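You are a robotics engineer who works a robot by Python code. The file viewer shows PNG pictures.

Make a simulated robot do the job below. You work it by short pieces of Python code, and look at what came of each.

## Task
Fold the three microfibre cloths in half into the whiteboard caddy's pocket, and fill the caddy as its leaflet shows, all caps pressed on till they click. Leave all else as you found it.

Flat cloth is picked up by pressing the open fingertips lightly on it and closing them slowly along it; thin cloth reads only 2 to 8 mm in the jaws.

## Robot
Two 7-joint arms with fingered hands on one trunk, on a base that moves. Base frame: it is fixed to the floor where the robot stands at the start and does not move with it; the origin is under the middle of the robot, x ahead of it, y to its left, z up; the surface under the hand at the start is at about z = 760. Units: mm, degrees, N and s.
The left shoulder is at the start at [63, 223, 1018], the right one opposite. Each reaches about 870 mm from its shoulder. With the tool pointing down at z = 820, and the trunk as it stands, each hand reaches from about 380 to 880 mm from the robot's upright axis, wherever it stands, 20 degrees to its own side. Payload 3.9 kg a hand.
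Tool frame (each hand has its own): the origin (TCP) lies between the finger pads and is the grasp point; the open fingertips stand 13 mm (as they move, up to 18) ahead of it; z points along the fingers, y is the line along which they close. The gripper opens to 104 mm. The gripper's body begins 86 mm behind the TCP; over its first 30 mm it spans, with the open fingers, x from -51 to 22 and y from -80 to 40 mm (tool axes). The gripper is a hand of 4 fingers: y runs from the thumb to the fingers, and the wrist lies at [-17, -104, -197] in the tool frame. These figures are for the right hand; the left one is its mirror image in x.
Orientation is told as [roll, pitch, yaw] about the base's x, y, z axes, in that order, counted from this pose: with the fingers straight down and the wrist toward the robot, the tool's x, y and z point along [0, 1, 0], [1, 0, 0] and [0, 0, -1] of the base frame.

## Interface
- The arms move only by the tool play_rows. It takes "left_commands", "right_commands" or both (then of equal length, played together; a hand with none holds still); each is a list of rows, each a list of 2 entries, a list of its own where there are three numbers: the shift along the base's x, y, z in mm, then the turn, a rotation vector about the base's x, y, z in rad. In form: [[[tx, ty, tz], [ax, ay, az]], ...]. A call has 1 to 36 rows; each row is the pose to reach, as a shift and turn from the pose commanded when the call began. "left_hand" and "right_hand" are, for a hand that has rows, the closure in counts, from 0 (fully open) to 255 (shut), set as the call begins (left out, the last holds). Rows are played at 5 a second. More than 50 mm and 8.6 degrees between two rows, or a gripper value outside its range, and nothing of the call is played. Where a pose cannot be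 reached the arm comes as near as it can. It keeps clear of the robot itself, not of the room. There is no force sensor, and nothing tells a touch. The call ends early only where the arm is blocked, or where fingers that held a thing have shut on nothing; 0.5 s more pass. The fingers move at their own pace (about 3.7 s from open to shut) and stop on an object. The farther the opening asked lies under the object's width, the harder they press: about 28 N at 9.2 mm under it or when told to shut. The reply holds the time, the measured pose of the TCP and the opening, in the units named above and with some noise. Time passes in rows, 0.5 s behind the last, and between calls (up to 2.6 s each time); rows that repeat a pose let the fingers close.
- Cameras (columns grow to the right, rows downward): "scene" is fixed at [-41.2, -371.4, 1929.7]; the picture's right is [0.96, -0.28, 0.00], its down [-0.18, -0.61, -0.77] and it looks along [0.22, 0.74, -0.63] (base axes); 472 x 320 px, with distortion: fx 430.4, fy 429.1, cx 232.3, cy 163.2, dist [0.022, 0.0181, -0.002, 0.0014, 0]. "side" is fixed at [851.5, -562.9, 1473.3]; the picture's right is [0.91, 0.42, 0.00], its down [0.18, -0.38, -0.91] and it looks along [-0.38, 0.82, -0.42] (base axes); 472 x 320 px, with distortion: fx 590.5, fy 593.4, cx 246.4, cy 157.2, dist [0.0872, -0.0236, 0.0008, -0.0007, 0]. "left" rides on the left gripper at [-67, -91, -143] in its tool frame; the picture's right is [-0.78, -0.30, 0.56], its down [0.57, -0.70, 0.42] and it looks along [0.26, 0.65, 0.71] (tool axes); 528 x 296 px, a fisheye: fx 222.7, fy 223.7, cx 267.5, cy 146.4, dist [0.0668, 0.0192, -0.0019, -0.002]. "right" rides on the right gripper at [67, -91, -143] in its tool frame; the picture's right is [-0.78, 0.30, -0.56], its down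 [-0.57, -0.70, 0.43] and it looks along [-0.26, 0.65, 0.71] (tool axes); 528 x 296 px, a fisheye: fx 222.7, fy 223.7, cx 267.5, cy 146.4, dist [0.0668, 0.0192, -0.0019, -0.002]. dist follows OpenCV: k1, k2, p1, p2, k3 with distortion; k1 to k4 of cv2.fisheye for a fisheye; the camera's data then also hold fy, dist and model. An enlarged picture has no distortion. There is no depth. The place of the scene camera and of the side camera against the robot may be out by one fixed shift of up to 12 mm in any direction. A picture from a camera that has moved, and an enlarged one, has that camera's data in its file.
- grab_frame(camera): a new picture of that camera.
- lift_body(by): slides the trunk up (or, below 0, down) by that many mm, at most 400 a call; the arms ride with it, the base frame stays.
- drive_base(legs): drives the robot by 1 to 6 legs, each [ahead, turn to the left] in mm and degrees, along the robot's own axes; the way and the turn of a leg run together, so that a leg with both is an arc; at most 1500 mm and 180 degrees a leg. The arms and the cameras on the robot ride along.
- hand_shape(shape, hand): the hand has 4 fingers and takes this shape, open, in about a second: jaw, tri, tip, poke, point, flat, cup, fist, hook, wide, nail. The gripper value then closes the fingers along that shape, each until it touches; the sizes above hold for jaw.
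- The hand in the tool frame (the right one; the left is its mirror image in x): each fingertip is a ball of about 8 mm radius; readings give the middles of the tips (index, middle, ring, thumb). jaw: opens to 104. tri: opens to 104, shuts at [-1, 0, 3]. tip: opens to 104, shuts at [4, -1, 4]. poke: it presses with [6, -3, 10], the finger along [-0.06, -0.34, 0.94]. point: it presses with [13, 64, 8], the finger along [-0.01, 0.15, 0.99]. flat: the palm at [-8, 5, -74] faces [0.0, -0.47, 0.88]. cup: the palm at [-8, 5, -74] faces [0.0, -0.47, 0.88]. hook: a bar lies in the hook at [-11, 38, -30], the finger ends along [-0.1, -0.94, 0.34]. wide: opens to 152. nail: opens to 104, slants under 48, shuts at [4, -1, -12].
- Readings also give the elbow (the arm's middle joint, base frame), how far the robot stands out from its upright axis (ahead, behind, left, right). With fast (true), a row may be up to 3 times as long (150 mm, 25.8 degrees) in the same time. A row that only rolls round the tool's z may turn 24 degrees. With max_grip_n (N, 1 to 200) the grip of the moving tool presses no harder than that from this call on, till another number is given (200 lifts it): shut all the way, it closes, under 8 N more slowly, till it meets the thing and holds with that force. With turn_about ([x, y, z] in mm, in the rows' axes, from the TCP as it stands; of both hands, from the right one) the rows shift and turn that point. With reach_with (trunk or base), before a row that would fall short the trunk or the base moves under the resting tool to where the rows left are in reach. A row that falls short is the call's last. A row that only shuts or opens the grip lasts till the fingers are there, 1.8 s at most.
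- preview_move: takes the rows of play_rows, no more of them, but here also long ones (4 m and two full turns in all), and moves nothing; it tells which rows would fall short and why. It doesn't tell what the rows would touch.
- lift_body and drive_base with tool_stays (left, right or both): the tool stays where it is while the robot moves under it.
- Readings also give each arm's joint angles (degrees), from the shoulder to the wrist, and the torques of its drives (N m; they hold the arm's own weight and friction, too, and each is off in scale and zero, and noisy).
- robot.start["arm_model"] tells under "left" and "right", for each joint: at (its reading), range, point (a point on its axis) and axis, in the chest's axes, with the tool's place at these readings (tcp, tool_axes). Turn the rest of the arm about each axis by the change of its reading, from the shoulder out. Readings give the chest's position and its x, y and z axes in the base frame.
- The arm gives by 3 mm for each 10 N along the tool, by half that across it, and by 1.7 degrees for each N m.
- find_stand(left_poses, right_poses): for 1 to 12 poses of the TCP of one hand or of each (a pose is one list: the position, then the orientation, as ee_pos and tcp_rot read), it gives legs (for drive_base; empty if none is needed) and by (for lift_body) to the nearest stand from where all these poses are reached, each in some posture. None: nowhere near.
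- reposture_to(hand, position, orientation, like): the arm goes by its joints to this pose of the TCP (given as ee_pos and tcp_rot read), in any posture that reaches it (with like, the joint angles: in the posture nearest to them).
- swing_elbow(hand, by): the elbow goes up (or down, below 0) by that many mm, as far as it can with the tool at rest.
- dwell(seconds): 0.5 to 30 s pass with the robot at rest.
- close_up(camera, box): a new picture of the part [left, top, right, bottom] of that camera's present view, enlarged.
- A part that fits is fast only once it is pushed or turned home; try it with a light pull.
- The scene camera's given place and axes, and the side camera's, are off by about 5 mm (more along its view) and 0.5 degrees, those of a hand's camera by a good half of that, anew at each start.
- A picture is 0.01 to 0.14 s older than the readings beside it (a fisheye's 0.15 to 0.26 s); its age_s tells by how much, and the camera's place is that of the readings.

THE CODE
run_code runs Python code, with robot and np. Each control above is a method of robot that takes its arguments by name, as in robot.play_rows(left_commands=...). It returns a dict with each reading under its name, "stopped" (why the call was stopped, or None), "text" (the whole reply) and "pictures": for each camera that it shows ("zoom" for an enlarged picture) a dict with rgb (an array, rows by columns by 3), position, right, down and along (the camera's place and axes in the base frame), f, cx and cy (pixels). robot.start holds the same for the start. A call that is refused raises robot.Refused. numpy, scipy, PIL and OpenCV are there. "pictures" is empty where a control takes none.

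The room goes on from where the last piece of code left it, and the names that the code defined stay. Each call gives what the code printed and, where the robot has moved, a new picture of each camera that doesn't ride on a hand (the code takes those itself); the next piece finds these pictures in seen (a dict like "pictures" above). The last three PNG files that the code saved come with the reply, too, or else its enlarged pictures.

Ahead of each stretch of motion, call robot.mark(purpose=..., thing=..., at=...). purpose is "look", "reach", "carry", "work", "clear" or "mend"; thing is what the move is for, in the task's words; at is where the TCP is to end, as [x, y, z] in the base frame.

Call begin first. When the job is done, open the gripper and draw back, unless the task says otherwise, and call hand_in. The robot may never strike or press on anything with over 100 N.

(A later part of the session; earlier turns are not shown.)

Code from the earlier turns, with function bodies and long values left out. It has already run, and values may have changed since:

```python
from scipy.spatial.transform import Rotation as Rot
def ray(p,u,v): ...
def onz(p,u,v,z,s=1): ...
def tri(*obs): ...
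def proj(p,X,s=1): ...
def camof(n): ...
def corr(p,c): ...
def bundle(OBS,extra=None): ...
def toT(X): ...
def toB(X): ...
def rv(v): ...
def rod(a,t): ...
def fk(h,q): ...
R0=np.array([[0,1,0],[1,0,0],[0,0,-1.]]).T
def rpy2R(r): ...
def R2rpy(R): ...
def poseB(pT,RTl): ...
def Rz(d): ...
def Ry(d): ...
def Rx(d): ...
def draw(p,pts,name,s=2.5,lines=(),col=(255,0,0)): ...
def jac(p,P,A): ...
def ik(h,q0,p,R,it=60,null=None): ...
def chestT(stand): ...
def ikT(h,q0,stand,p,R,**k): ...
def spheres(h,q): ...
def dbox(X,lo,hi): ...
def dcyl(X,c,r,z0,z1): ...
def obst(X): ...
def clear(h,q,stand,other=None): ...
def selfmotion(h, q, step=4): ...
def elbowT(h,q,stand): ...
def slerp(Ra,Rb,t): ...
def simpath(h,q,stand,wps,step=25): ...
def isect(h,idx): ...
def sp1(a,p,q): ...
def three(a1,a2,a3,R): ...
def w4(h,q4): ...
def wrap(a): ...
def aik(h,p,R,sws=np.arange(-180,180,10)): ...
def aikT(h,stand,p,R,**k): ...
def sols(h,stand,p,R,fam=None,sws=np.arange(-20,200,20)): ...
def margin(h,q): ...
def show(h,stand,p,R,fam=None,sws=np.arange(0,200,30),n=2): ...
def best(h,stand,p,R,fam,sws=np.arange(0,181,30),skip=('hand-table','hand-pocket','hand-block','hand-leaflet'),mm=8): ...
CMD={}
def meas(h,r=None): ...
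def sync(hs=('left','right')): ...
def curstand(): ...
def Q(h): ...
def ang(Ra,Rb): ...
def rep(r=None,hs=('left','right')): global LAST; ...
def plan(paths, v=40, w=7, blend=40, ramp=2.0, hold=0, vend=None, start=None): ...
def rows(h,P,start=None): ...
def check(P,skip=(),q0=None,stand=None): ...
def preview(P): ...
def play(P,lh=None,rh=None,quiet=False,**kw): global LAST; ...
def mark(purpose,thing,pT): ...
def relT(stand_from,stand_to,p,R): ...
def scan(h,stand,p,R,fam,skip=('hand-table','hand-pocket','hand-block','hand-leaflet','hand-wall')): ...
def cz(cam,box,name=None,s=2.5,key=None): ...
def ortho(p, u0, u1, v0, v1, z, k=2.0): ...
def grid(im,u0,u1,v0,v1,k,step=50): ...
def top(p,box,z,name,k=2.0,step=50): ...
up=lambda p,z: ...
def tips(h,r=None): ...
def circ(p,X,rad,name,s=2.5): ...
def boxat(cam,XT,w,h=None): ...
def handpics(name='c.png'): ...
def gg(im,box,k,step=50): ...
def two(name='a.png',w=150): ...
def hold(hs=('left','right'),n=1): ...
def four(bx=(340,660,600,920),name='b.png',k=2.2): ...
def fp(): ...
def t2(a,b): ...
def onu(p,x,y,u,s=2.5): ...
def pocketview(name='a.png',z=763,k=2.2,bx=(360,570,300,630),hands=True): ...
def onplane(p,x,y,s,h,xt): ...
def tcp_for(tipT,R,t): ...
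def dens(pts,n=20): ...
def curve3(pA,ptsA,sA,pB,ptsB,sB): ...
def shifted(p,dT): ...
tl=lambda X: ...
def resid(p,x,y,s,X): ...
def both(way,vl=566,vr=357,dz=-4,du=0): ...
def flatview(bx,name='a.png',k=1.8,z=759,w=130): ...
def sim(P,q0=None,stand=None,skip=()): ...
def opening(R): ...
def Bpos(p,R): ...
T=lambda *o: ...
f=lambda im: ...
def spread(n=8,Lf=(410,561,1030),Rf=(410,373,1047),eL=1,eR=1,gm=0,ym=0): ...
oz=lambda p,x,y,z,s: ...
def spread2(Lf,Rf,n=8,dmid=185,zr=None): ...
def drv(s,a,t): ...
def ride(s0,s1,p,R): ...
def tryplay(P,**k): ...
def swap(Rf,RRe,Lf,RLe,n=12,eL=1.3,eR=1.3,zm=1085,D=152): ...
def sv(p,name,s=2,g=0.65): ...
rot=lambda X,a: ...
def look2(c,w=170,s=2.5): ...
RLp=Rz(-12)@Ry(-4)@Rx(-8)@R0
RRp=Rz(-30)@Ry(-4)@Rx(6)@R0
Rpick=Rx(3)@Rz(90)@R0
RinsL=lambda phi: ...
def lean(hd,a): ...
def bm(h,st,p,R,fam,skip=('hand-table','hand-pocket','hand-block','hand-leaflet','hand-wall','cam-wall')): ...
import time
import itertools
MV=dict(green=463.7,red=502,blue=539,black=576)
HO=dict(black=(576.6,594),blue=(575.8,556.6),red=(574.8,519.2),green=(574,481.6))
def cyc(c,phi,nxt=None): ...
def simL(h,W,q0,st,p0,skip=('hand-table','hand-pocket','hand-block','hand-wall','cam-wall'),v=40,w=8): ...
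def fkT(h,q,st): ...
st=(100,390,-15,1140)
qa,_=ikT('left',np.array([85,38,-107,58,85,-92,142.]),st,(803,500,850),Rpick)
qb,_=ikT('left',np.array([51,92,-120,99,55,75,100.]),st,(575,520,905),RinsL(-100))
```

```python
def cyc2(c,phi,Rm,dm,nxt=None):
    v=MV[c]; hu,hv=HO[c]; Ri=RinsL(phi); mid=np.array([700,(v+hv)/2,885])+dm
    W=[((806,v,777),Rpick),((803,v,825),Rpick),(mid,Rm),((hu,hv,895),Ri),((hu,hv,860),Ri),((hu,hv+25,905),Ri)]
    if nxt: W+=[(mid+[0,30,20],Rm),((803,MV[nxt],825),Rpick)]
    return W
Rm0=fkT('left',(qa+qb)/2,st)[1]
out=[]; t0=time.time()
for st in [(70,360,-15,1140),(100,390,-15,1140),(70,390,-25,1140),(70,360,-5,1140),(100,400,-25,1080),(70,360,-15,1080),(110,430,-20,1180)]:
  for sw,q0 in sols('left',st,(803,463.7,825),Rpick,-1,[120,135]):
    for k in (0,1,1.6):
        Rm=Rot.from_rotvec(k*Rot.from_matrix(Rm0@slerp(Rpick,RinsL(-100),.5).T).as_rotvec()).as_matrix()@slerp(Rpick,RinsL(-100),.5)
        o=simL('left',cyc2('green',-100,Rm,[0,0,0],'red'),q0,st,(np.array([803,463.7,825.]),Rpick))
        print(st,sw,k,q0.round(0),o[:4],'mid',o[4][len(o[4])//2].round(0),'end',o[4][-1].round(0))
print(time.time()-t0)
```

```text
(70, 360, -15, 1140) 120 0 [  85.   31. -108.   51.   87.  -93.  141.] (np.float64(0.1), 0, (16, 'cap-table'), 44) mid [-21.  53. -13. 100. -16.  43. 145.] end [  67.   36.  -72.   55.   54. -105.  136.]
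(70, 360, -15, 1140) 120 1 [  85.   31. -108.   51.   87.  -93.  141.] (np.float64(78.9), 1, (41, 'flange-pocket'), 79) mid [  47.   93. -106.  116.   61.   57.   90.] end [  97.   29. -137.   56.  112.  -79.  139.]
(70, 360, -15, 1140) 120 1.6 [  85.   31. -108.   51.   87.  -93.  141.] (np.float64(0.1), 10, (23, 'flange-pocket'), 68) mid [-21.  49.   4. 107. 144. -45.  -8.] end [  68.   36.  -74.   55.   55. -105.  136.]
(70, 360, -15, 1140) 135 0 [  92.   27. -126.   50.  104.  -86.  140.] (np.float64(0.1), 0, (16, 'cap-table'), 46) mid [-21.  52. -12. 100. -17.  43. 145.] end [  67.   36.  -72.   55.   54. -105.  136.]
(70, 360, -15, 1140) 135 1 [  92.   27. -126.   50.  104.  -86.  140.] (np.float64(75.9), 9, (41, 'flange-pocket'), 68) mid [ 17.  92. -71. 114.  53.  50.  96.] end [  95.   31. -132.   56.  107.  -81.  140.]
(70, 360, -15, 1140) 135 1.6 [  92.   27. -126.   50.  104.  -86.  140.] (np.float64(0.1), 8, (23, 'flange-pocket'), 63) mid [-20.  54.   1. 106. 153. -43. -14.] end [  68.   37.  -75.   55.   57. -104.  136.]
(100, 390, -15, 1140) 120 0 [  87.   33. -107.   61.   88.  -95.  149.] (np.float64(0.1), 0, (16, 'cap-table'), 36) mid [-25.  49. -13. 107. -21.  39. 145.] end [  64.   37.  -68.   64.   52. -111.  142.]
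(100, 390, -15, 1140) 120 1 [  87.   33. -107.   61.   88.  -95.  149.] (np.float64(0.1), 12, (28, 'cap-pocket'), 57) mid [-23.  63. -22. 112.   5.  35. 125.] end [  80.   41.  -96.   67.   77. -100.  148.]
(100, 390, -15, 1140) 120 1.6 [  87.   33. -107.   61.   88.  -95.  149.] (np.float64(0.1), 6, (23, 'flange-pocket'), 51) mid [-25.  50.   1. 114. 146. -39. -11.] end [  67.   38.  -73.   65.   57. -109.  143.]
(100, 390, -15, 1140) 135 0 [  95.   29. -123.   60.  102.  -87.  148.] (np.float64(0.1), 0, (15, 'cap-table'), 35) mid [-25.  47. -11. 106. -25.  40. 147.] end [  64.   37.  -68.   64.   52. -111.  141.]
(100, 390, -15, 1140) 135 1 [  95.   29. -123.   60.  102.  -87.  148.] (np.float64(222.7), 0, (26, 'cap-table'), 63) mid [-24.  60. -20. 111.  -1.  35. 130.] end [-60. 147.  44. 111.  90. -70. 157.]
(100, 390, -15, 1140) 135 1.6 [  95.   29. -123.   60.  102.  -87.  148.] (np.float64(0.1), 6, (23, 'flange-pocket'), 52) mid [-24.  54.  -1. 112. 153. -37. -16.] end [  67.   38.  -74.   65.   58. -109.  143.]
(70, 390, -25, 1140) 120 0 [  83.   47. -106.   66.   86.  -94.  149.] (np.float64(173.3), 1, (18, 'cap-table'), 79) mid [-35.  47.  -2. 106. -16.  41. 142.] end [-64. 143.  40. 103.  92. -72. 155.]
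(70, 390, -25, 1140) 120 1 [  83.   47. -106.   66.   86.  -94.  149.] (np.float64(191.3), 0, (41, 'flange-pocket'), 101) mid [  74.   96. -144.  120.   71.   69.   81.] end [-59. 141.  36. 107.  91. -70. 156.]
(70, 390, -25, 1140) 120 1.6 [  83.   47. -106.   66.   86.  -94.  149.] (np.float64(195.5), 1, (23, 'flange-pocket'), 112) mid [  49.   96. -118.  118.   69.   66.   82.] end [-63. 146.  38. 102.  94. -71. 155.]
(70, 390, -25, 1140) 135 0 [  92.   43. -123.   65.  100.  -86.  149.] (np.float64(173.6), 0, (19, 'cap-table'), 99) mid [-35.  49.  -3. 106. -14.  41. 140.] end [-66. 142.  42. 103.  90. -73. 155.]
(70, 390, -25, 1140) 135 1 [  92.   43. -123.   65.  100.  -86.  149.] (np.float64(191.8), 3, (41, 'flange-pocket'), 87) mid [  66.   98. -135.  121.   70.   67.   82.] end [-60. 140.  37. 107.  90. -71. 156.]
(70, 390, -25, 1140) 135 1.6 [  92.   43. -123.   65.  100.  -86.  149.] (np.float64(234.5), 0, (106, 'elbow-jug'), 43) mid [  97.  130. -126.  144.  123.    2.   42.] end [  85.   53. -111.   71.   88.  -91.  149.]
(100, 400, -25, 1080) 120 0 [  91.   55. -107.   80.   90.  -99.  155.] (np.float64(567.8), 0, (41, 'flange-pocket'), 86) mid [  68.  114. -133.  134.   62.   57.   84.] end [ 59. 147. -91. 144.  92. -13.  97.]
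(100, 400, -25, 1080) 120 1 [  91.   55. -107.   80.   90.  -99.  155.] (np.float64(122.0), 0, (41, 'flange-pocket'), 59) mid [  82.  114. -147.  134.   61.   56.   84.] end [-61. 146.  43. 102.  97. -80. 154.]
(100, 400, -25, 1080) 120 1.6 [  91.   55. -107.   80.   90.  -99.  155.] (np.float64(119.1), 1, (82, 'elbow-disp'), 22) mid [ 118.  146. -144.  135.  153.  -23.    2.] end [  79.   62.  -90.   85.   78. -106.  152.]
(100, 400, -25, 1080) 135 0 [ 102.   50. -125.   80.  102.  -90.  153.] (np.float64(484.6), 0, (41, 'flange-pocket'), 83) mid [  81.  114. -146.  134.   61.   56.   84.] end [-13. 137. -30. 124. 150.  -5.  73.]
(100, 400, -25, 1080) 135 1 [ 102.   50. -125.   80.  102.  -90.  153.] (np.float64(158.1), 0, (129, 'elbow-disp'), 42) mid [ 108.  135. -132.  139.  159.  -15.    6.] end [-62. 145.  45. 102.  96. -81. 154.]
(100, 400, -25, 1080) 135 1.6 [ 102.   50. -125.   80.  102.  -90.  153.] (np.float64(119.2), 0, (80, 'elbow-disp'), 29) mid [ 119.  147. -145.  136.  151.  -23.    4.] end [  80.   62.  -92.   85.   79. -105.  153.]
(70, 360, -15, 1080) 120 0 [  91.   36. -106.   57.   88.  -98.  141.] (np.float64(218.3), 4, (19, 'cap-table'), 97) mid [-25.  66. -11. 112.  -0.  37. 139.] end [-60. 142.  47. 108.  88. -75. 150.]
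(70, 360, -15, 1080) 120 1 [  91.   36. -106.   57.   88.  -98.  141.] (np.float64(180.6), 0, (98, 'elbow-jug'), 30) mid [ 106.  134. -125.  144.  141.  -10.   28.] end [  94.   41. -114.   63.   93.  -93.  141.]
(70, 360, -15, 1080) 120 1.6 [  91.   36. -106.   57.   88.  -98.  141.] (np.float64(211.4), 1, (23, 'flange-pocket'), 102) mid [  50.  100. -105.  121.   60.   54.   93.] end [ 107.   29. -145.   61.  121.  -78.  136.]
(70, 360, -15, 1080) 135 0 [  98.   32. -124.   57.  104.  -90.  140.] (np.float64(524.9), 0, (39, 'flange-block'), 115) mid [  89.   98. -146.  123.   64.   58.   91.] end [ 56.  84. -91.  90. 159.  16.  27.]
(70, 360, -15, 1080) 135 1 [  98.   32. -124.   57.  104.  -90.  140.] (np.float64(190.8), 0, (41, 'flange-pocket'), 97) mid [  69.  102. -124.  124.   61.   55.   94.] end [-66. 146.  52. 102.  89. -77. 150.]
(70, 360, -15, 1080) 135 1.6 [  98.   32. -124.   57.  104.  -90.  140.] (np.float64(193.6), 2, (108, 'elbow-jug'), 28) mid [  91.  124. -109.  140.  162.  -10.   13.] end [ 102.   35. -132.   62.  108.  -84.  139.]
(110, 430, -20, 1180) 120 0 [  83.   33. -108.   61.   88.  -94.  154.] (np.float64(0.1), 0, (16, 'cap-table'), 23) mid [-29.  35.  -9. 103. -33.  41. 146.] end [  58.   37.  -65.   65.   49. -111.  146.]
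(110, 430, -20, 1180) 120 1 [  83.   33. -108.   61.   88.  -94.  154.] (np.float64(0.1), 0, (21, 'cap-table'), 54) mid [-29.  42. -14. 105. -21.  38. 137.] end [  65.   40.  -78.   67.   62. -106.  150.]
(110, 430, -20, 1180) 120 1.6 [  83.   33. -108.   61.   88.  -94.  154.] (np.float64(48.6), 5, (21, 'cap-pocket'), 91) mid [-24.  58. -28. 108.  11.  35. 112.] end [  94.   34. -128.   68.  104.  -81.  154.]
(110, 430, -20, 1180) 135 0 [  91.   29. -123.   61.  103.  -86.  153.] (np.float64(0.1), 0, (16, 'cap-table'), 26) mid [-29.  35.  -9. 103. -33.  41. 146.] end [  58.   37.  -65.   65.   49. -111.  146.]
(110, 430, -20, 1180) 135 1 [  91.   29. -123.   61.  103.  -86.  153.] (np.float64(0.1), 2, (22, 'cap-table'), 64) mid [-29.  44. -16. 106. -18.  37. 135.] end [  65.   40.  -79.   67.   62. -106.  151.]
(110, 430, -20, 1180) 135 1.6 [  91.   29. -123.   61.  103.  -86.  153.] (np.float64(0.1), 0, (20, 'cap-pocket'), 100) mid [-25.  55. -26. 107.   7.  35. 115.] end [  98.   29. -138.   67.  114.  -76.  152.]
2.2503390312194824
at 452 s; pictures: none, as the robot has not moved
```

```python
Rpk2=Rz(-90)@R0
Rin2=lambda phi:Rz(phi)@Ry(-90)@Rpk2
for st in [(120,400,-20,1140),(130,420,-30,1100)]:
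    show_=lambda p,R:[print('   ',sw,q.round(0),'m%d'%margin('left',q),elbowT('left',q,st).round(0),[x for x in clear('left',q,st) if not x[1].startswith('hand')][:2]) for sw,q in sols('left',st,p,R,None,np.arange(0,181,30))]
    print(st,'pick'); show_((800,500,800),Rpk2)
    for v in(594,482):
        print('ins',v); show_((575,v,856),Rin2(-45))
```

```text
-105.] m0 [ 558.  623. 1225.] [(33, 'cap-wall'), (172, 'cam-block')]
    150 [  90.   65. -141.   69.   12.   47.   65.] m6 [ 544.  687. 1197.] [(40, 'wrist-wall'), (172, 'cam-block')]
ins 594
    0 [ -13.   -2.   53.  117.  108. -115. -160.] m0 [216. 613. 854.] [(12, 'cam-table'), (45, 'elbow-chest')]
    0 [-12.  -1.  50.  96. -82. 115.  -2.] m0 [225. 618. 853.] [(12, 'cam-table'), (47, 'fore-pocket')]
    30 [ -26.   12.   41.  116.  119.  -99. -167.] m5 [177. 692. 881.] [(12, 'cam-table'), (93, 'elbow-chest')]
    30 [-23.  10.  36.  96. -70. 102.  -6.] m12 [192. 678. 872.] [(12, 'cam-table'), (88, 'elbow-chest')]
    60 [-42.  48.  24. 111. 149. -74. 171.] m1 [ 186.  834. 1002.] [(12, 'cam-table'), (53, 'elbow-disp')]
    60 [-35.  30.  18.  97. -49.  85. -16.] m30 [173. 771. 931.] [(12, 'cam-table'), (116, 'elbow-disp')]
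    90 [-45.  61.  18. 108. 163. -69. 160.] m1 [ 216.  863. 1053.] [(12, 'cam-table'), (44, 'elbow-disp')]
    90 [-43.  54.   3. 101. -24.  72. -34.] m23 [ 197.  844. 1015.] [(12, 'cam-table'), (46, 'elbow-disp')]
    120 [ -43.   91.   -2.  102. -164.  -70.  133.] m0 [ 314.  872. 1150.] [(12, 'cam-table'), (143, 'elbow-disp')]
    120 [-47.  79. -10. 106.   5.  67. -56.] m19 [ 264.  877. 1109.] [(12, 'cam-table'), (86, 'elbow-disp')]
    150 [  43.  104. -103.  101. -146.  -78.  116.] m17 [ 395.  839. 1196.] [(12, 'cam-table'), (147, 'cap-leaflet')]
    150 [  34.  106. -109.  114.   33.   76.  -82.] m30 [ 380.  845. 1196.] [(12, 'cam-table'), (166, 'cam-leaflet')]
ins 482
    0 [ -18.  -14.   37.  128.   95. -105. -162.] m9 [186. 556. 861.] [(-8, 'elbow-chest'), (12, 'cam-table')]
    0 [-16. -12.  36. 106. -91. 105.  -3.] m10 [194. 563. 858.] [(0, 'elbow-chest'), (2, 'fore-pocket')]
    30 [ -31.   13.   22.  127.  112.  -80. -168.] m4 [158. 693. 888.] [(12, 'cam-table'), (21, 'cam-pocket')]
    30 [-28.  10.  17. 106. -71.  84.  -7.] m31 [168. 675. 878.] [(12, 'cam-table'), (21, 'cam-pocket')]
    60 [-37.  51.  10. 122. 146. -54. 171.] m1 [214. 836. 996.] [(12, 'cam-table'), (21, 'cam-pocket')]
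    60 [-34.  34.   2. 108. -49.  65. -18.] m32 [181. 776. 933.] [(12, 'cam-table'), (21, 'cam-pocket')]
    90 [-36.  66.   4. 119. 164. -49. 157.] m0 [ 256.  862. 1045.] [(12, 'cam-table'), (21, 'cam-pocket')]
    90 [-36.  60. -13. 113. -17.  51. -41.] m30 [ 237.  850. 1018.] [(12, 'cam-table'), (21, 'cam-pocket')]
    120 [ -10.   94.  -35.  113. -154.  -54.  123.] m10 [ 368.  856. 1143.] [(12, 'cam-table'), (21, 'cam-pocket')]
    120 [-22.  91. -39. 122.  26.  51. -75.] m21 [ 338.  866. 1125.] [(12, 'cam-table'), (21, 'cam-pocket')]
    120 [ 169.  127.  143.  107. -160.  -56.  124.] m0 [ 363.  844. 1148.] [(12, 'cam-table'), (21, 'cam-pocket')]
    120 [160. 129. 136. 116.  21.  54. -75.] m10 [ 341.  849. 1137.] [(12, 'cam-table'), (21, 'cam-pocket')]
    150 [  83.   88. -145.  108. -128.  -70.  101.] m2 [ 471.  788. 1201.] [(12, 'cam-table'), (21, 'cam-pocket')]
    150 [  75.   95. -147.  126.   48.   65.  -95.] m0 [ 438.  815. 1195.] [(12, 'cam-table'), (21, 'cam-pocket')]
(130, 420, -30, 1100) pick
    0 [  29.   16.   33.   90.   40. -115.  -69.] m0 [490. 564. 874.] [(20, 'elbow-pocket'), (23, 'elbow-block')]
    0 [  25.   24.   39.   74. -137.  109.   96.] m6 [493. 612. 880.] [(26, 'elbow-block'), (26, 'elbow-pocket')]
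    30 [ 17.  37.  15.  92.  68. -99. -56.] m16 [487. 673. 894.] [(40, 'wrist-wall'), (53, 'elbow-pocket')]
    30 [  18.   41.   18.   71. -111.   95.  105.] m20 [496. 688. 911.] [(34, 'cap-wall'), (71, 'elbow-block')]
    60 [ 13.  61.  -3.  93.  92. -78. -52.] m37 [498. 753. 973.] [(40, 'wrist-wall'), (152, 'fore-block')]
    60 [ 16.  59.  -4.  70. -86.  80. 107.] m35 [504. 742. 968.] [(32, 'cap-wall'), (142, 'fore-block')]
    90 [ 28.  84. -36.  93. 118. -58. -58.] m46 [ 520.  773. 1082.] [(40, 'wrist-wall'), (172, 'cam-block')]
    90 [ 24.  78. -36.  72. -58.  63. 102.] m51 [ 519.  767. 1049.] [(37, 'cap-wall'), (140, 'fore-leaflet')]
    120 [  81.   90. -102.   90.  145.  -46.  -73.] m18 [ 544.  737. 1172.] [(40, 'wrist-wall'), (172, 'cam-block')]
    120 [  66.   90. -100.   79.  -24.   49.   86.] m47 [ 539.  750. 1142.] [(40, 'wrist-wall'), (153, 'fore-leaflet')]
    150 [  99.   84. -147.   83.    3.   44.   69.] m0 [ 553.  713. 1196.] [(40, 'wrist-wall'), (171, 'fore-leaflet')]
ins 594
    0 [ -19.   -7.   66.  127.  117. -115. -154.] m0 [223. 610. 821.] [(12, 'cam-table'), (22, 'elbow-chest')]
    0 [-19.  -5.  59. 106. -75. 115.   4.] m0 [231. 616. 820.] [(0, 'fore-table'), (30, 'elbow-chest')]
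    30 [ -32.    2.   55.  126.  123. -103. -161.] m11 [186. 671. 847.] [(12, 'cam-table'), (45, 'elbow-chest')]
    30 [-28.   1.  49. 106. -69. 106.   1.] m8 [204. 656. 836.] [(9, 'fore-table'), (44, 'elbow-chest')]
    60 [ -46.   18.   45.  124.  134.  -87. -172.] m0 [164. 755. 906.] [(12, 'cam-table'), (104, 'elbow-chest')]
    60 [-45.  19.  31. 107. -50.  87. -11.] m20 [171. 756. 903.] [(12, 'cam-table'), (108, 'elbow-chest')]
    90 [-63.  47.  35. 119. 161. -70. 164.] m2 [ 202.  852. 1032.] [(12, 'cam-table'), (43, 'elbow-disp')]
    90 [-59.  42.  18. 110. -26.  73. -30.] m6 [190. 836. 999.] [(12, 'cam-table'), (52, 'elbow-disp')]
    120 [-66.  53.  15. 112. -14.  69. -41.] m0 [ 216.  860. 1049.] [(12, 'cam-table'), (44, 'elbow-disp')]
    120 [  84.  130. -145.  111. -157.  -76.  122.] m2 [ 365.  842. 1184.] [(12, 'cam-table'), (152, 'cap-leaflet')]
    120 [  59.  122. -143.  122.   29.   79.  -84.] m4 [ 396.  830. 1203.] [(12, 'cam-table'), (166, 'cam-leaflet')]
    150 [  75.  125. -139.  110. -152.  -78.  118.] m8 [ 389.  834. 1195.] [(12, 'cam-table'), (148, 'cap-leaflet')]
    150 [  62.  123. -146.  121.   28.   79.  -83.] m1 [ 391.  832. 1201.] [(12, 'cam-table'), (166, 'cam-leaflet')]
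    180 [ 137.  101.  145.  103. -134.  -89.  103.] m1 [ 472.  789. 1214.] [(12, 'cam-table'), (137, 'cap-leaflet')]
    180 [ 125.   95.  140.  120.   45.   92. -100.] m7 [ 490.  773. 1222.] [(12, 'cam-table'), (166, 'cam-leaflet')]
    180 [ -48.  123.  -29.  107. -126.  -91.  103.] m17 [ 476.  778. 1213.] [(12, 'cam-table'), (137, 'cap-leaflet')]
    180 [-52. 127. -40. 124.  51.  93. -99.] m14 [ 482.  767. 1221.] [(12, 'cam-table'), (166, 'cam-leaflet')]
ins 482
    0 [ -18.  -23.   51.  139.   99. -110. -157.] m0 [201. 529. 831.] [(-29, 'elbow-chest'), (12, 'cam-table')]
    0 [-22. -17.  45. 118. -86. 105.   2.] m5 [199. 559. 828.] [(-22, 'elbow-chest'), (-12, 'fore-pocket')]
    30 [ -39.    2.   34.  138.  113.  -84. -163.] m6 [159. 672. 861.] [(12, 'cam-table'), (21, 'cam-pocket')]
    30 [-35.  -0.  28. 117. -72.  87.  -2.] m22 [170. 655. 849.] [(12, 'cam-table'), (21, 'cam-pocket')]
    60 [-55.  46.  25. 132. 151. -52. 170.] m2 [219. 845. 998.] [(12, 'cam-table'), (21, 'cam-pocket')]
    60 [-47.  24.  15. 119. -52.  67. -13.] m19 [176. 767. 910.] [(12, 'cam-table'), (21, 'cam-pocket')]
    90 [-57.  54.  25. 130. 160. -49. 162.] m3 [ 242.  859. 1026.] [(12, 'cam-table'), (21, 'cam-pocket')]
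    90 [-56.  51.   4. 123. -22.  51. -37.] m10 [ 230.  849. 1003.] [(12, 'cam-table'), (21, 'cam-pocket')]
    120 [ -65.  134.   -5.  115. -111.  -83.   94.] m0 [ 516.  727. 1214.] [(12, 'cam-table'), (21, 'cam-pocket')]
    120 [-65.  78.   1. 129.  16.  49. -69.] m0 [ 319.  873. 1105.] [(12, 'cam-table'), (21, 'cam-pocket')]
    150 [ 166.  108.  132.  115. -135.  -66.  104.] m3 [ 454.  806. 1193.] [(12, 'cam-table'), (21, 'cam-pocket')]
    150 [160. 106. 122. 131.  46.  66. -97.] m9 [ 451.  806. 1201.] [(12, 'cam-table'), (21, 'cam-pocket')]
    150 [ -12.  114.  -48.  121. -130.  -66.  104.] m23 [ 454.  807. 1193.] [(12, 'cam-table'), (21, 'cam-pocket')]
    150 [-19. 117. -55. 137.  52.  67. -98.] m6 [ 452.  805. 1202.] [(12, 'cam-table'), (21, 'cam-pocket')]
    180 [ -62.  128.   -5.  116. -116.  -78.   96.] m4 [ 499.  754. 1210.] [(12, 'cam-table'), (21, 'cam-pocket')]
    180 [ -62.  138.  -17.  136.   69.   86. -107.] m3 [ 519.  712. 1225.] [(12, 'cam-table'), (21, 'cam-pocket')]
at 452 s; pictures: none, as the robot has not moved
```

```python
def cyc3(c,phi,nxt=None):
    v=MV[c]; hu,hv=HO[c]; Ri=Rin2(phi); Rm=slerp(Rpk2,Ri,.5); mid=np.array([700,(v+hv)/2+5,885])
    W=[((810,v,777),Rpk2),((808,v,825),Rpk2),(mid,Rm),((hu,hv,895),Ri),((hu,hv,857),Ri),((hu-12,hv+22,900),Ri)]
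    if nxt: W+=[(mid+[0,45,25],Rm),((808,MV[nxt],825),Rpk2)]
    return W
out=[]; t0=time.time()
for st in itertools.product((90,130),(360,420,480),(-30,-20,-10),(1080,1140)):
  for fam in(1,-1):
    for sw,q0 in sols('left',st,(808,463.7,825),Rpk2,fam,[70] if fam>0 else [30]):
      for phi in(-45,-60):
        o=simL('left',cyc3('green',phi,'red')+cyc3('red',phi,'blue')+cyc3('blue',phi,'black')+cyc3('black',phi),q0,st,(np.array([808,463.7,825.]),Rpk2),skip=('hand-table','hand-pocket','hand-block','cam-table','cam-pocket','cam-block','wrist-wall','cap-wall'),w=12,v=60)
        if o[0]<1: out.append((o[1],st,fam,phi,q0.round(0),o[2:4],o[4][-1].round(0)))
out.sort(key=lambda a:-a[0])
for o in out[:14]: print(o)
print([o for o in out if o[2]<0][:3]); print(time.time()-t0)
```

```text
(32, (130, 420, -10, 1080), 1, -60, array([ 60.,  44., -48.,  50., -75.,  75., 107.]), ((-14, 'elbow-disp'), 18), array([-27.,  73.,  -2., 105., -17.,  80., -23.]))
(32, (130, 420, -10, 1140), 1, -60, array([ 57.,  40., -49.,  45., -75.,  71., 101.]), ((6, 'elbow-disp'), 17), array([-21.,  65.,  -8.,  97., -26.,  83., -25.]))
(32, (130, 480, -10, 1140), 1, -60, array([ 61.,  34., -52.,  41., -76.,  68., 104.]), ((-33, 'elbow-disp'), 18), array([-18.,  60., -11., 103., -31.,  76., -21.]))
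(31, (90, 420, -20, 1140), 1, -60, array([ 51.,  49., -43.,  42., -74.,  73.,  98.]), ((28, 'elbow-disp'), 18), array([-33.,  68.,  -0.,  94., -18.,  84., -31.]))
(31, (90, 480, -20, 1140), 1, -60, array([ 56.,  43., -47.,  39., -75.,  70., 102.]), ((-17, 'elbow-disp'), 19), array([-29.,  62.,  -2., 100., -24.,  77., -25.]))
(30, (130, 420, -10, 1140), 1, -45, array([ 57.,  40., -49.,  45., -75.,  71., 101.]), ((3, 'elbow-disp'), 20), array([-35.,  64.,  -3., 108., -21.,  67., -30.]))
(30, (130, 480, -10, 1080), 1, -60, array([ 64.,  38., -51.,  46., -76.,  72., 110.]), ((-39, 'elbow-disp'), 17), array([-21.,  65.,  -5., 110., -26.,  73., -16.]))
(28, (90, 480, -20, 1080), 1, -60, array([ 59.,  48., -46.,  45., -75.,  74., 107.]), ((-19, 'elbow-disp'), 21), array([-38.,  75.,   5., 109., -12.,  73., -28.]))
(28, (130, 480, -10, 1140), 1, -45, array([ 61.,  34., -52.,  41., -76.,  68., 104.]), ((-48, 'elbow-disp'), 21), array([-30.,  56.,  -6., 113., -30.,  60., -23.]))
(27, (130, 360, -10, 1140), 1, -45, array([ 53.,  46., -46.,  46., -74.,  74.,  97.]), ((58, 'elbow-disp'), 21), array([-39.,  72.,  -2., 102., -11.,  75., -36.]))
(27, (130, 480, -20, 1140), 1, -60, array([ 48.,  49., -43.,  56., -78.,  68., 110.]), ((-11, 'elbow-disp'), 19), array([-39.,  63.,   1., 107., -23.,  75., -30.]))
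(26, (90, 420, -20, 1080), 1, -60, array([ 54.,  53., -42.,  47., -74.,  76., 103.]), ((9, 'elbow-disp'), 33), array([-21., 120., -42., 110.,  29.,  89., -66.]))
(26, (90, 480, -20, 1140), 1, -45, array([ 56.,  43., -47.,  39., -75.,  70., 102.]), ((-31, 'elbow-disp'), 22), array([-40.,  57.,   3., 111., -22.,  60., -29.]))
(26, (130, 360, -10, 1080), 1, -60, array([ 56.,  50., -45.,  51., -74.,  78., 102.]), ((46, 'elbow-disp'), 18), array([-33.,  82.,  -1.,  98.,  -9.,  89., -31.]))
[(13, (90, 480, -10, 1080), -1, -60, array([ 63.,  18., -16.,  48.,  66., -87., -60.]), ((8, 'elbow-table'), 21), array([  -9.,   35.,   21.,  116.,  130.,  -90., -155.])), (12, (90, 420, -10, 1080), -1, -60, array([ 59.,  24., -13.,  53.,  67., -91., -62.]), ((12, 'elbow-table'), 20), array([  -9.,   37.,   28.,  110.,  134.,  -98., -156.])), (11, (130, 420, -10, 1080), -1, -60, array([ 48.,  25., -11.,  72.,  66., -94., -54.]), ((-1, 'elbow-table'), 15), array([ -17.,   36.,   30.,  117.,  137.,  -97., -157.]))]
12.760995388031006
at 452 s; pictures: none, as the robot has not moved
```

```python
out=[]; t0=time.time()
for st3 in itertools.product((110,135,160),(410,440,470),(-30,-22,-14)):
  far=min(max(min(x[0]*1.5,x[1]) for x in [bm('left',st3+(z,),p,lean(hd,a),-1) for z in(1000,) for hd in hds]) for p,a,hds in(((599,1193,785),4,(50,70)),((619,1251,805),8,(50,70)),((398,1187,785),4,(30,50,70))))
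  if far<15: continue
  for z in (1120,1180):
    st=st3+(z,)
    for sw,q0 in sols('left',st,(808,463.7,825),Rpk2,1,[70]):
      for phi in(-60,-75,-90):
        o=simL('left',cyc3('green',phi,'red')+cyc3('red',phi,'blue')+cyc3('blue',phi,'black')+cyc3('black',phi),q0,st,(np.array([808,463.7,825.]),Rpk2),skip=('hand-table','hand-pocket','hand-block','cam-table','cam-pocket','cam-block','wrist-wall','cap-wall'),w=12,v=60)
        if o[0]<1: out.append((min(o[1]*1.5,o[2][0],far),far,o[1],st,phi,q0.round(0),o[2:4],o[4][-1].round(0)))
out.sort(key=lambda a:-a[0])
for o in out[:14]: print(o)
print(time.time()-t0)
```

```text
(26, 26, 27, (110, 410, -22, 1180), -60, array([ 41.,  52., -37.,  49., -76.,  70.,  98.]), ((57, 'elbow-disp'), 17), array([-37.,  62.,   0.,  90., -23.,  88., -35.]))
(26, 26, 24, (110, 410, -14, 1180), -60, array([ 53.,  41., -48.,  37., -74.,  70.,  94.]), ((40, 'elbow-disp'), 20), array([-22.,  62.,  -9.,  88., -26.,  87., -30.]))
(26, 26, 19, (110, 470, -30, 1120), -75, array([ 35.,  61., -29.,  62., -78.,  70., 110.]), ((41, 'elbow-disp'), 28), array([-47.,  73.,   7.,  98., -16.,  91., -36.]))
(26, 26, 19, (110, 470, -30, 1180), -60, array([ 33.,  56., -30.,  57., -78.,  67., 105.]), ((27, 'elbow-disp'), 20), array([-47.,  55.,   6.,  98., -24.,  81., -35.]))
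(26, 26, 19, (110, 470, -30, 1180), -75, array([ 33.,  56., -30.,  57., -78.,  67., 105.]), ((60, 'elbow-disp'), 16), array([-35.,  58.,   3.,  88., -30.,  96., -32.]))
(26, 26, 20, (135, 410, -22, 1120), -60, array([ 37.,  59., -32.,  64., -77.,  72., 108.]), ((35, 'elbow-disp'), 59), array([  2., 117., -75., 113.,  22.,  89., -74.]))
(26, 26, 23, (135, 410, -22, 1180), -60, array([ 35.,  54., -34.,  58., -78.,  68., 102.]), ((58, 'elbow-disp'), 19), array([-43.,  62.,   2.,  94., -22.,  87., -37.]))
(26, 26, 21, (135, 440, -22, 1120), -75, array([ 41.,  57., -35.,  63., -78.,  71., 110.]), ((45, 'elbow-disp'), 18), array([-37.,  73.,   1.,  97., -20.,  94., -32.]))
(26, 26, 25, (135, 440, -22, 1180), -60, array([ 38.,  52., -37.,  58., -78.,  67., 105.]), ((34, 'elbow-disp'), 19), array([-41.,  60.,   1.,  98., -25.,  83., -35.]))
(26, 26, 18, (160, 410, -22, 1180), -60, array([ 30.,  56., -31.,  66., -80.,  67., 106.]), ((62, 'elbow-disp'), 21), array([-48.,  64.,   2.,  98., -21.,  86., -41.]))
(26, 26, 30, (160, 410, -14, 1180), -60, array([ 43.,  48., -43.,  58., -78.,  67., 104.]), ((44, 'elbow-disp'), 17), array([-33.,  63.,  -6.,  96., -26.,  85., -34.]))
(26, 26, 19, (160, 440, -22, 1180), -60, array([ 33.,  55., -34.,  66., -80.,  66., 108.]), ((38, 'elbow-disp'), 21), array([-47.,  62.,   1., 102., -23.,  82., -39.]))
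(26, 26, 19, (160, 440, -22, 1180), -75, array([ 33.,  55., -34.,  66., -80.,  66., 108.]), ((65, 'elbow-disp'), 17), array([-34.,  62.,  -3.,  92., -31.,  96., -34.]))
(25.5, 26, 17, (110, 440, -30, 1180), -60, array([ 29.,  58., -27.,  57., -78.,  68., 102.]), ((51, 'elbow-disp'), 21), array([-49.,  57.,   7.,  95., -22.,  85., -37.]))
16.963566064834595
at 452 s; pictures: none, as the robot has not moved
```

```python
pl=np.array([469,558,786.]); pr=np.array([480,371,785.])
Ppat=plan({'left':[(pl+[0,0,38],RLp),(pl,RLp,8)],'right':[(pr+[0,0,38],RRp),(pr,RRp,8)]},v=20,w=5,blend=15,hold=2)
q=check(Ppat)
RLt=Rz(-25)@Ry(-18)@Rx(-8)@R0; RRt=Rz(0)@Ry(-25)@R0
Pup=plan({'left':[(pl+[0,0,40],RLp,12),((520,560,890),RLt)],'right':[(pr+[0,0,40],RRp,12),((480,345,880),RRt)]},v=25,w=7,blend=15,start={h:Ppat[h][-1] for h in Ppat})
q=check(Pup,q0=q)
def basecl(s):
    Rr=Rz(s[2])[:2,:2]; pts=[(u,v) for u in(382,418) for v in(262,298,335,368)]+[(205,v) for v in (957,1000)]+[(u,957) for u in np.arange(-112,205,30)]
    X=(np.array(pts,float)-s[:2])@Rr; return float(np.min(np.linalg.norm(np.maximum(np.abs(X)-[240,205],0),axis=1)))
def simdrive(s0,legs,q):
    s=s0; w={'left':(999,''),'right':(999,'')}; b=999
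    for a,t in legs:
        for k in range(12):
            s=drv(s,a/12,t/12); b=min(b,basecl(np.array(s)))
            for h in q:
                c=[x for x in clear(h,q[h],s) if 'chest' not in x[1]][0]
                if c[0]<w[h][0]: w[h]=c
    return np.array(s).round(1),round(b),w
from scipy.optimize import fsolve
s0=curstand(); s0=s0[:3]+(1180,)
for t1 in(0,10,20):
    def F(x):
        s=drv(drv(s0,x[0],t1),x[1],-22-s0[2]-t1); return [s[0]-125,s[1]-435]
    x=fsolve(F,[100,100]); legs=[(x[0],t1),(x[1],-22-s0[2]-t1)]; print(np.round(legs),simdrive(s0,legs,q))
```

```text
sim left rows 13 err 0.1 margin 15 q [ 40.  41. -59. 107.  36. -52.  41.] el [ 61. 804. 970.] [(46, 'elbow-disp', 0), (52, 'cam-ocam', 6), (56, 'cam-owrist', 0), (56, 'hand-pocket', 10)]
  sim right rows 13 err 0.1 margin 19 q [ 107.   46. -128.  109. -118.   67.  -32.] el [ 379.  199. 1250.] [(52, 'cam-ocam', 6), (56, 'hand-pocket', 10), (56, 'wrist-ocam', 0), (76, 'hand-block', 10)]
  sim left rows 10 err 0.0 margin 33 q [ 48.  45. -53. 106.  55. -40.  21.] el [  80.  821. 1012.] [(51, 'cam-ocam', 3), (64, 'hand-pocket', 0), (68, 'elbow-disp', 7), (78, 'hand-block', 0)]
  sim right rows 10 err 0.0 margin 9 q [ 125.   50. -138.  133. -144.   75.  -34.] el [ 341.  185. 1325.] [(51, 'cam-ocam', 3), (64, 'hand-pocket', 0), (82, 'hand-block', 0), (93, 'hand-table', 0)]
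[[205.   0.]
 [ -9. -43.]] (array([ 125.,  435.,  -22., 1180.]), 0, {'left': (39, 'elbow-disp'), 'right': (177, 'hand-block')})
[[161.  10.]
 [ 40. -53.]] (array([ 125.,  435.,  -22., 1180.]), 0, {'left': (12, 'elbow-jug'), 'right': (177, 'hand-block')})
[[117.  20.]
 [ 89. -63.]] (array([ 125.,  435.,  -22., 1180.]), 19, {'left': (-5, 'elbow-jug'), 'right': (177, 'hand-block')})
at 452 s; pictures: none, as the robot has not moved
```

```python
def basecl(s,rc=45):
    Rr=Rz(s[2])[:2,:2]; pts=[(u,v) for u in(382,418) for v in(262,298,335,368)]+[(205,v) for v in (957,1000)]+[(u,957) for u in np.arange(-112,205,30)]
    X=(np.array(pts,float)-s[:2])@Rr; return float(np.min(np.linalg.norm(np.maximum(np.abs(X)-[238-rc,202-rc],0),axis=1)))-rc
for tgt in [(115,415,-22),(120,420,-24)]:
  for t1 in(0,5,10):
    def F(x):
        s=drv(drv(s0,x[0],t1),x[1],tgt[2]-s0[2]-t1); return [s[0]-tgt[0],s[1]-tgt[1]]
    x=fsolve(F,[100,100]); legs=[(x[0],t1),(x[1],tgt[2]-s0[2]-t1)]; print(np.round(legs).tolist(),simdrive(s0,legs,q))
st=(118,418,-23,1020)
for p,a in(((599,1193,785),3),((619,1251,805),8),((398,1187,785),3),((451,1192,782),3),((554,1203,845),3)):
    for hd in(50,70):
        b=best('left',st,p,lean(hd,a),-1,skip=('hand-table',)); print(p,hd,b[:2],None if b[2] is None else b[2].round(0))
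```

```text
[[151.0, 0.0], [33.0, -43.0]] (array([ 115.,  415.,  -22., 1180.]), 18, {'left': (40, 'elbow-disp'), 'right': (177, 'hand-block')})
[[130.0, 5.0], [55.0, -48.0]] (array([ 115.,  415.,  -22., 1180.]), 27, {'left': (33, 'elbow-disp'), 'right': (177, 'hand-block')})
[[109.0, 10.0], [78.0, -53.0]] (array([ 115.,  415.,  -22., 1180.]), 27, {'left': (19, 'elbow-jug'), 'right': (177, 'hand-block')})
[[165.0, 0.0], [24.0, -45.0]] (array([ 120.,  420.,  -24., 1180.]), 5, {'left': (39, 'elbow-disp'), 'right': (177, 'hand-block')})
[[145.0, 5.0], [46.0, -50.0]] (array([ 120.,  420.,  -24., 1180.]), 20, {'left': (29, 'elbow-disp'), 'right': (177, 'hand-block')})
[[125.0, 10.0], [69.0, -55.0]] (array([ 120.,  420.,  -24., 1180.]), 22, {'left': (16, 'elbow-jug'), 'right': (177, 'hand-block')})
(599, 1193, 785) 50 (71, 'hand-lwall') [  59.  124. -120.   71.  123.  -17.   24.]
(599, 1193, 785) 70 (76, 'hand-lwall') [  91.  131. -137.   74.   74.  -35.   71.]
(619, 1251, 805) 50 (19, 'hand-lwall') [  7.  66.  79.  39.  11. -61. -10.]
(619, 1251, 805) 70 (26, 'hand-lwall') [ 11.  62.  73.  41.  -8. -61.  17.]
(398, 1187, 785) 50 (55, 'wrist-disp') [  17.  129. -121.   72. -123.  -32.  -72.]
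(398, 1187, 785) 70 (37, 'fore-disp') [-28.  31.  83.  94.  23. -81.  17.]
(451, 1192, 782) 50 (72, 'hand-lwall') [  11.  127. -109.   70. -132.  -27.  -61.]
(451, 1192, 782) 70 (59, 'fore-table') [-25.  37.  78.  88.  19. -79.  21.]
(554, 1203, 845) 50 (61, 'hand-lwall') [-21.  55.  75.  72.  33. -79.   6.]
(554, 1203, 845) 70 (66, 'hand-lwall') [  40.  133. -104.   81.  102.  -25.   61.]
at 452 s; pictures: none, as the robot has not moved
```

```python
RRt=Rz(-20)@Ry(-20)@R0
Pup=plan({'left':[(pl+[0,0,40],RLp,12),((520,560,890),RLt)],'right':[(pr+[0,0,40],RRp,12),((490,345,880),RRt)]},v=25,w=7,blend=15,start={h:Ppat[h][-1] for h in Ppat})
mark('work','purple cloth, press the fold flat',pl); tryplay(Ppat)
A1=cz('side',boxat('side',[470,460,790],110),'a.png',2)
mark('clear','purple cloth',(520,560,890)); tryplay(Pup)
A2=cz('side',boxat('side',[470,460,790],110),'b.png',2)
```

```text
t 454.2 stopped: None stand [ -58.   361.2   21.1 1131.1]
  NOTE ["left joints allow a turn about the tool's z of: [190.0, -60.0]", "right joints allow a turn about the tool's z of: [360.0, -60.0]"]
  left [469.1 557.8 785.9] rpy [ -8.   -4.2 -12. ] err [ 0.1 -0.2 -0.1] 0.2 w 30.0 q [ 39.  40. -59. 107.  35. -52.  41.] el [ 60. 802. 967.] [(52, 'cam-ocam'), (56, 'hand-pocket')]
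  right [480.5 371.3 785.6] rpy [  5.8  -4.  -30.2] err [0.5 0.3 0.6] 0.3 w 28.9 q [ 108.   45. -128.  109. -118.   67.  -32.] el [ 378.  201. 1251.] [(52, 'cam-ocam'), (56, 'hand-pocket')]
t 456.4 stopped: None stand [ -57.7  361.4   21.1 1132.5]
  NOTE ["left joints allow a turn about the tool's z of: [180.0, -80.0]", "right joints allow a turn about the tool's z of: [260.0, -80.0]"]
  left [520.9 560.4 889.9] rpy [ -8.1 -18.2 -25. ] err [ 0.9  0.4 -0.1] 0.2 w 30.0 q [ 47.  45. -53. 106.  55. -40.  21.] el [  79.  820. 1012.] [(68, 'elbow-disp'), (81, 'elbow-jug')]
  right [490.5 345.4 880. ] rpy [ -0.2 -19.9 -20.1] err [0.5 0.4 0. ] 0.3 w 29.2 q [ 119.   50. -130.  121. -123.   80.  -39.] el [ 353.  186. 1307.] [(85, 'cam-ocam'), (147, 'hand-pocket')]
at 456 s; pictures: scene, side, a.png, b.png
```

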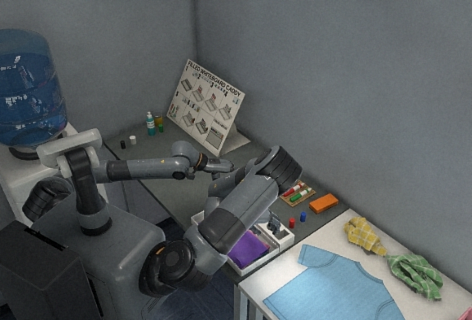

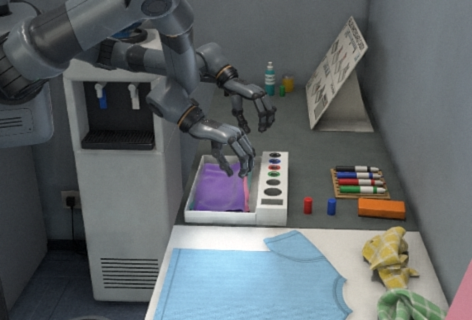

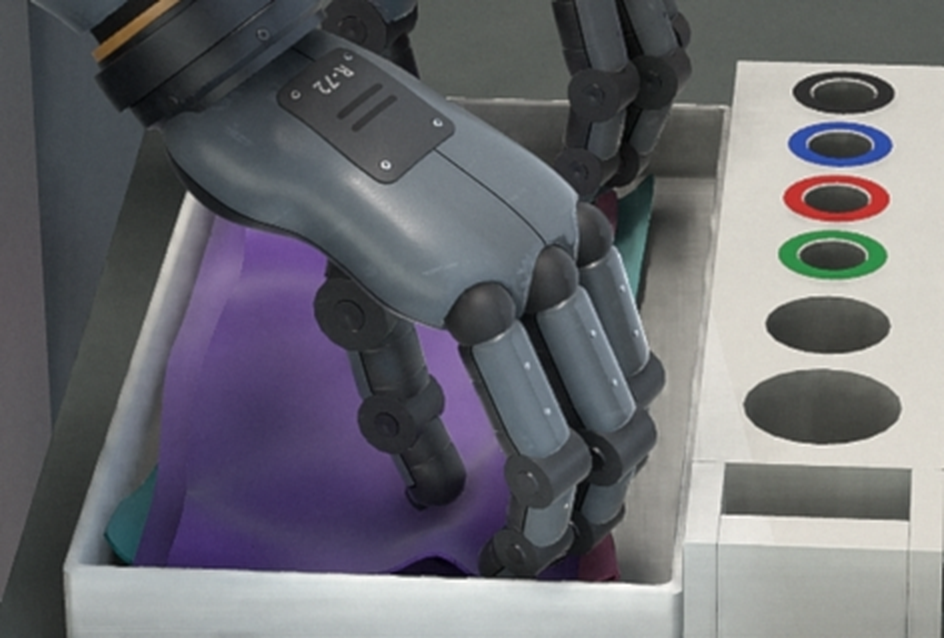

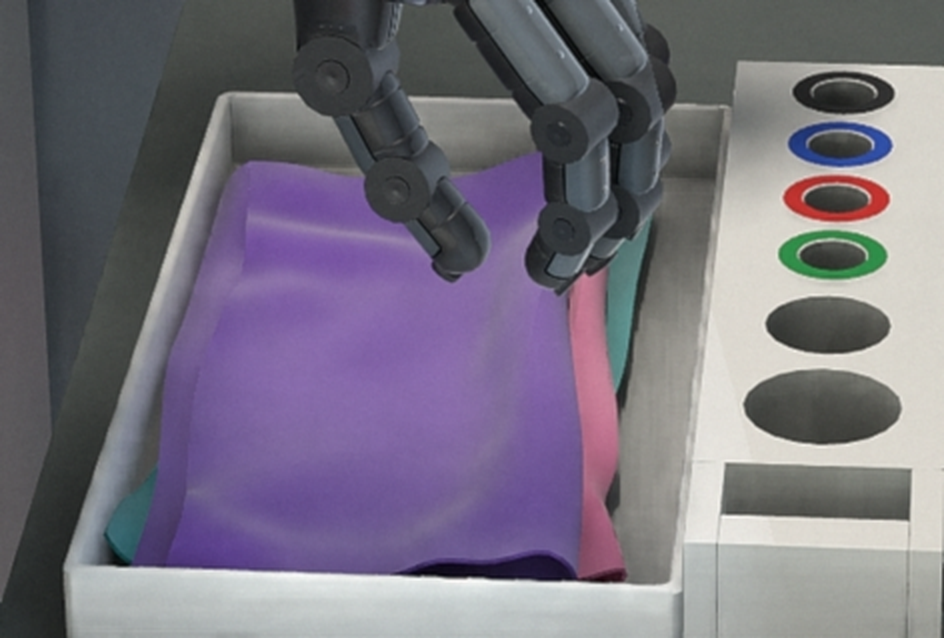

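```python
s0=curstand(); tgt=(115,415,-22); t1=3
def F(x):
    s=drv(drv(s0,x[0],t1),x[1],tgt[2]-s0[2]-t1); return [s[0]-tgt[0],s[1]-tgt[1]]
x=fsolve(F,[100,100]); legs=[[float(x[0]),t1],[float(x[1]),float(tgt[2]-s0[2]-t1)]]
o=simdrive(s0[:3]+(1180,),legs,{h:Q(h) for h in('left','right')}); print(legs,o)
pe=ride(s0,tgt+(1180,),*CMD['left'])[0]
mark('reach','green marker',pe)
r=robot.lift_body(by=float(1180-s0[3])); LAST=r; sync(); rep(r)
r=robot.drive_base(legs=legs); LAST=r; sync(); rep(r)
```

```text
[[137.0622640996755, 3], [47.480582183858466, -46.119732744718284]] (array([ 115.,  415.,  -22., 1180.]), 27, {'left': (34, 'elbow-disp'), 'right': (179, 'hand-block')})
t 457.6 stopped: None stand [ -57.3  361.7   21.1 1179.2]
  left [520.4 559.8 937. ] rpy [ -8.1 -18.2 -24.9] err [0. 0. 0.] 0.0 w 30.0 q [ 48.  45. -54. 106.  55. -40.  22.] el [  80.  822. 1061.] [(80, 'elbow-jug'), (83, 'elbow-disp')]
  right [490.5 344.6 926. ] rpy [ -0.2 -19.8 -20.1] err [0. 0. 0.] 0.0 w 29.2 q [ 120.   50. -130.  121. -123.   80.  -39.] el [ 352.  187. 1354.] [(85, 'cam-ocam'), (180, 'wrist-chest')]
t 461.4 stopped: None stand [ 114.5  413.9  -22.6 1179.2]
  left [669.9 158.5 937.2] rpy [ -8.1 -18.2 -68.6] err [0. 0. 0.] 0.0 w 30.0 q [ 48.  45. -54. 106.  55. -40.  22.] el [ 532.  652. 1061.] [(85, 'cam-ocam'), (184, 'hand-wall')]
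  right [499.9  23.7 927.1] rpy [ -0.  -20.  -63.8] err [0. 0. 0.] 0.0 w 29.2 q [ 120.   50. -130.  121. -123.   80.  -39.] el [ 291.    4. 1354.] [(85, 'cam-ocam'), (179, 'wrist-chest')]
at 461 s; pictures: scene, side
```

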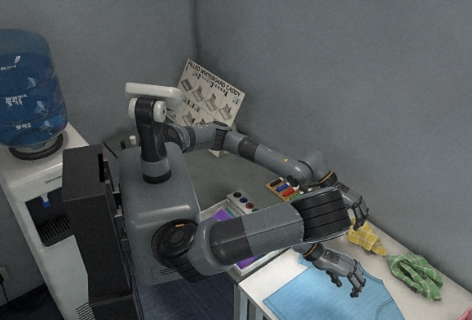

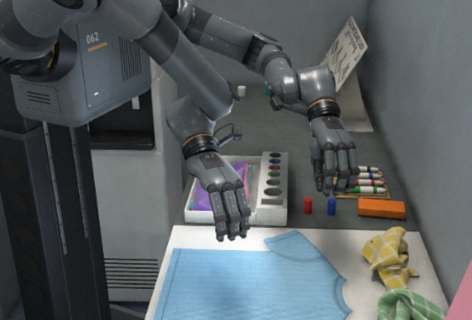

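```python
st=curstand()
def jpath(h,qs,st,n=12,other=None,skip=()):
    for a,b in zip(qs[:-1],qs[1:]):
        for t in np.linspace(0,1,n+1)[1:]:
            q=np.array(a)+t*(np.array(b)-np.array(a)); p,R=fkT(h,q,st); print('  ',q.round(0),p.round(0),elbowT(h,q,st).round(0),[x for x in clear(h,q,st,other) if x[1] not in skip][:2])
qg=[q for sw,q in sols('left',st,(800,464,860),Rpk2,1,[70])][0]; print(qg.round(0))
jpath('left',[Q('left'),qg],st,8)
for p,R in(((480,280,880),lean(35,45)),((500,250,880),lean(30,40)),((520,230,890),lean(20,35))):
    show('right',st,p,R,1,np.arange(0,150,30))
```

```text
[ 38.  57. -34.  58. -77.  71. 104.]
   [ 47.  47. -51. 100.  38. -26.  32.] [756. 165. 989.] [ 530.  661. 1062.] [(120, 'hand-wall'), (196, 'elbow-block')]
   [ 45.  48. -49.  94.  22. -12.  42.] [ 809.  185. 1039.] [ 527.  669. 1063.] [(82, 'hand-wall'), (198, 'elbow-block')]
   [ 44.  50. -46.  88.   6.   2.  52.] [ 832.  207. 1072.] [ 525.  678. 1064.] [(67, 'hand-wall'), (201, 'fore-block')]
   [ 43.  51. -44.  82. -11.  16.  63.] [ 834.  229. 1075.] [ 522.  687. 1065.] [(64, 'hand-wall'), (200, 'fore-block')]
   [ 42.  52. -41.  76. -27.  30.  73.] [ 827.  256. 1045.] [ 519.  695. 1067.] [(64, 'hand-wall'), (200, 'fore-block')]
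   [ 41.  54. -39.  70. -44.  43.  83.] [820. 300. 988.] [ 516.  703. 1069.] [(63, 'hand-wall'), (202, 'fore-block')]
   [ 40.  55. -36.  64. -60.  57.  94.] [813. 369. 921.] [ 513.  712. 1071.] [(47, 'cap-wall'), (205, 'fore-block')]
   [ 38.  57. -34.  58. -77.  71. 104.] [800. 464. 860.] [ 510.  720. 1073.] [(34, 'cap-wall'), (162, 'hand-table')]
right (np.float64(114.50534292225375), np.float64(413.94761316168626), np.float64(-22.584455126177666), np.float64(1179.2)) [480 280 880]
    0 [ -27.    7.  -17.  118. -101.   48.   98.] m26 [-19. 207. 911.] [(46, 'elbow-chest'), (96, 'cap-table')]
    30 [-18.  31. -28. 118. -85.  26. 100.] m25 [-21.  84. 930.] [(88, 'cam-chest'), (96, 'cap-table')]
    60 [ -6.  50. -50. 127. -18.  -1.  42.] m16 [  5.  -6. 975.] [(74, 'fore-chest'), (121, 'cap-table')]
    90 [ 39.  71. -78. 140. 127.  25. -72.] m3 [ 125. -103. 1108.] [(88, 'cam-chest'), (140, 'hand-table')]
    120 [  81.   62. -122.  140.  120.   51.  -51.] m3 [ 239.  -84. 1202.] [(87, 'cap-chest'), (140, 'hand-table')]
right (np.float64(114.50534292225375), np.float64(413.94761316168626), np.float64(-22.584455126177666), np.float64(1179.2)) [500 250 880]
    0 [ -24.    6.  -12.  119. -111.   49.  109.] m25 [ -1. 201. 904.] [(47, 'elbow-chest'), (114, 'cap-table')]
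    30 [ -14.   33.  -24.  119. -100.   26.  122.] m24 [ -4.  62. 932.] [(108, 'cam-chest'), (119, 'cap-table')]
    60 [  10.   61.  -44.  122. -124.    4.  172.] m0 [  57.  -66. 1029.] [(108, 'cam-chest'), (150, 'hand-table')]
    90 [ 48.  74. -81. 139. 143.  27. -77.] m5 [ 143. -108. 1138.] [(108, 'cam-chest'), (150, 'hand-table')]
    120 [  85.   65. -120.  140.  132.   48.  -53.] m4 [ 234.  -85. 1223.] [(108, 'cam-chest'), (150, 'hand-table')]
right (np.float64(114.50534292225375), np.float64(413.94761316168626), np.float64(-22.584455126177666), np.float64(1179.2)) [520 230 890]
    0 [ -20.    8.  -13.  124. -128.   45.  131.] m20 [ 10. 181. 900.] [(59, 'fore-chest'), (151, 'fore-table')]
    30 [  -7.   38.  -23.  125. -134.   29.  166.] m6 [ 20.  27. 944.] [(123, 'cam-chest'), (169, 'hand-table')]
    60 [  14.   62.  -40.  131. -163.   25. -140.] m0 [  76.  -73. 1037.] [(123, 'cam-chest'), (169, 'hand-table')]
    90 [  91.   63. -118.  139.  153.   51.  -60.] m4 [ 247.  -76. 1245.] [(123, 'cam-chest'), (170, 'hand-table')]
    120 [  93.   62. -120.  139.  152.   53.  -58.] m4 [ 253.  -71. 1252.] [(123, 'cam-chest'), (169, 'hand-table')]
at 461 s; pictures: none, as the robot has not moved
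```

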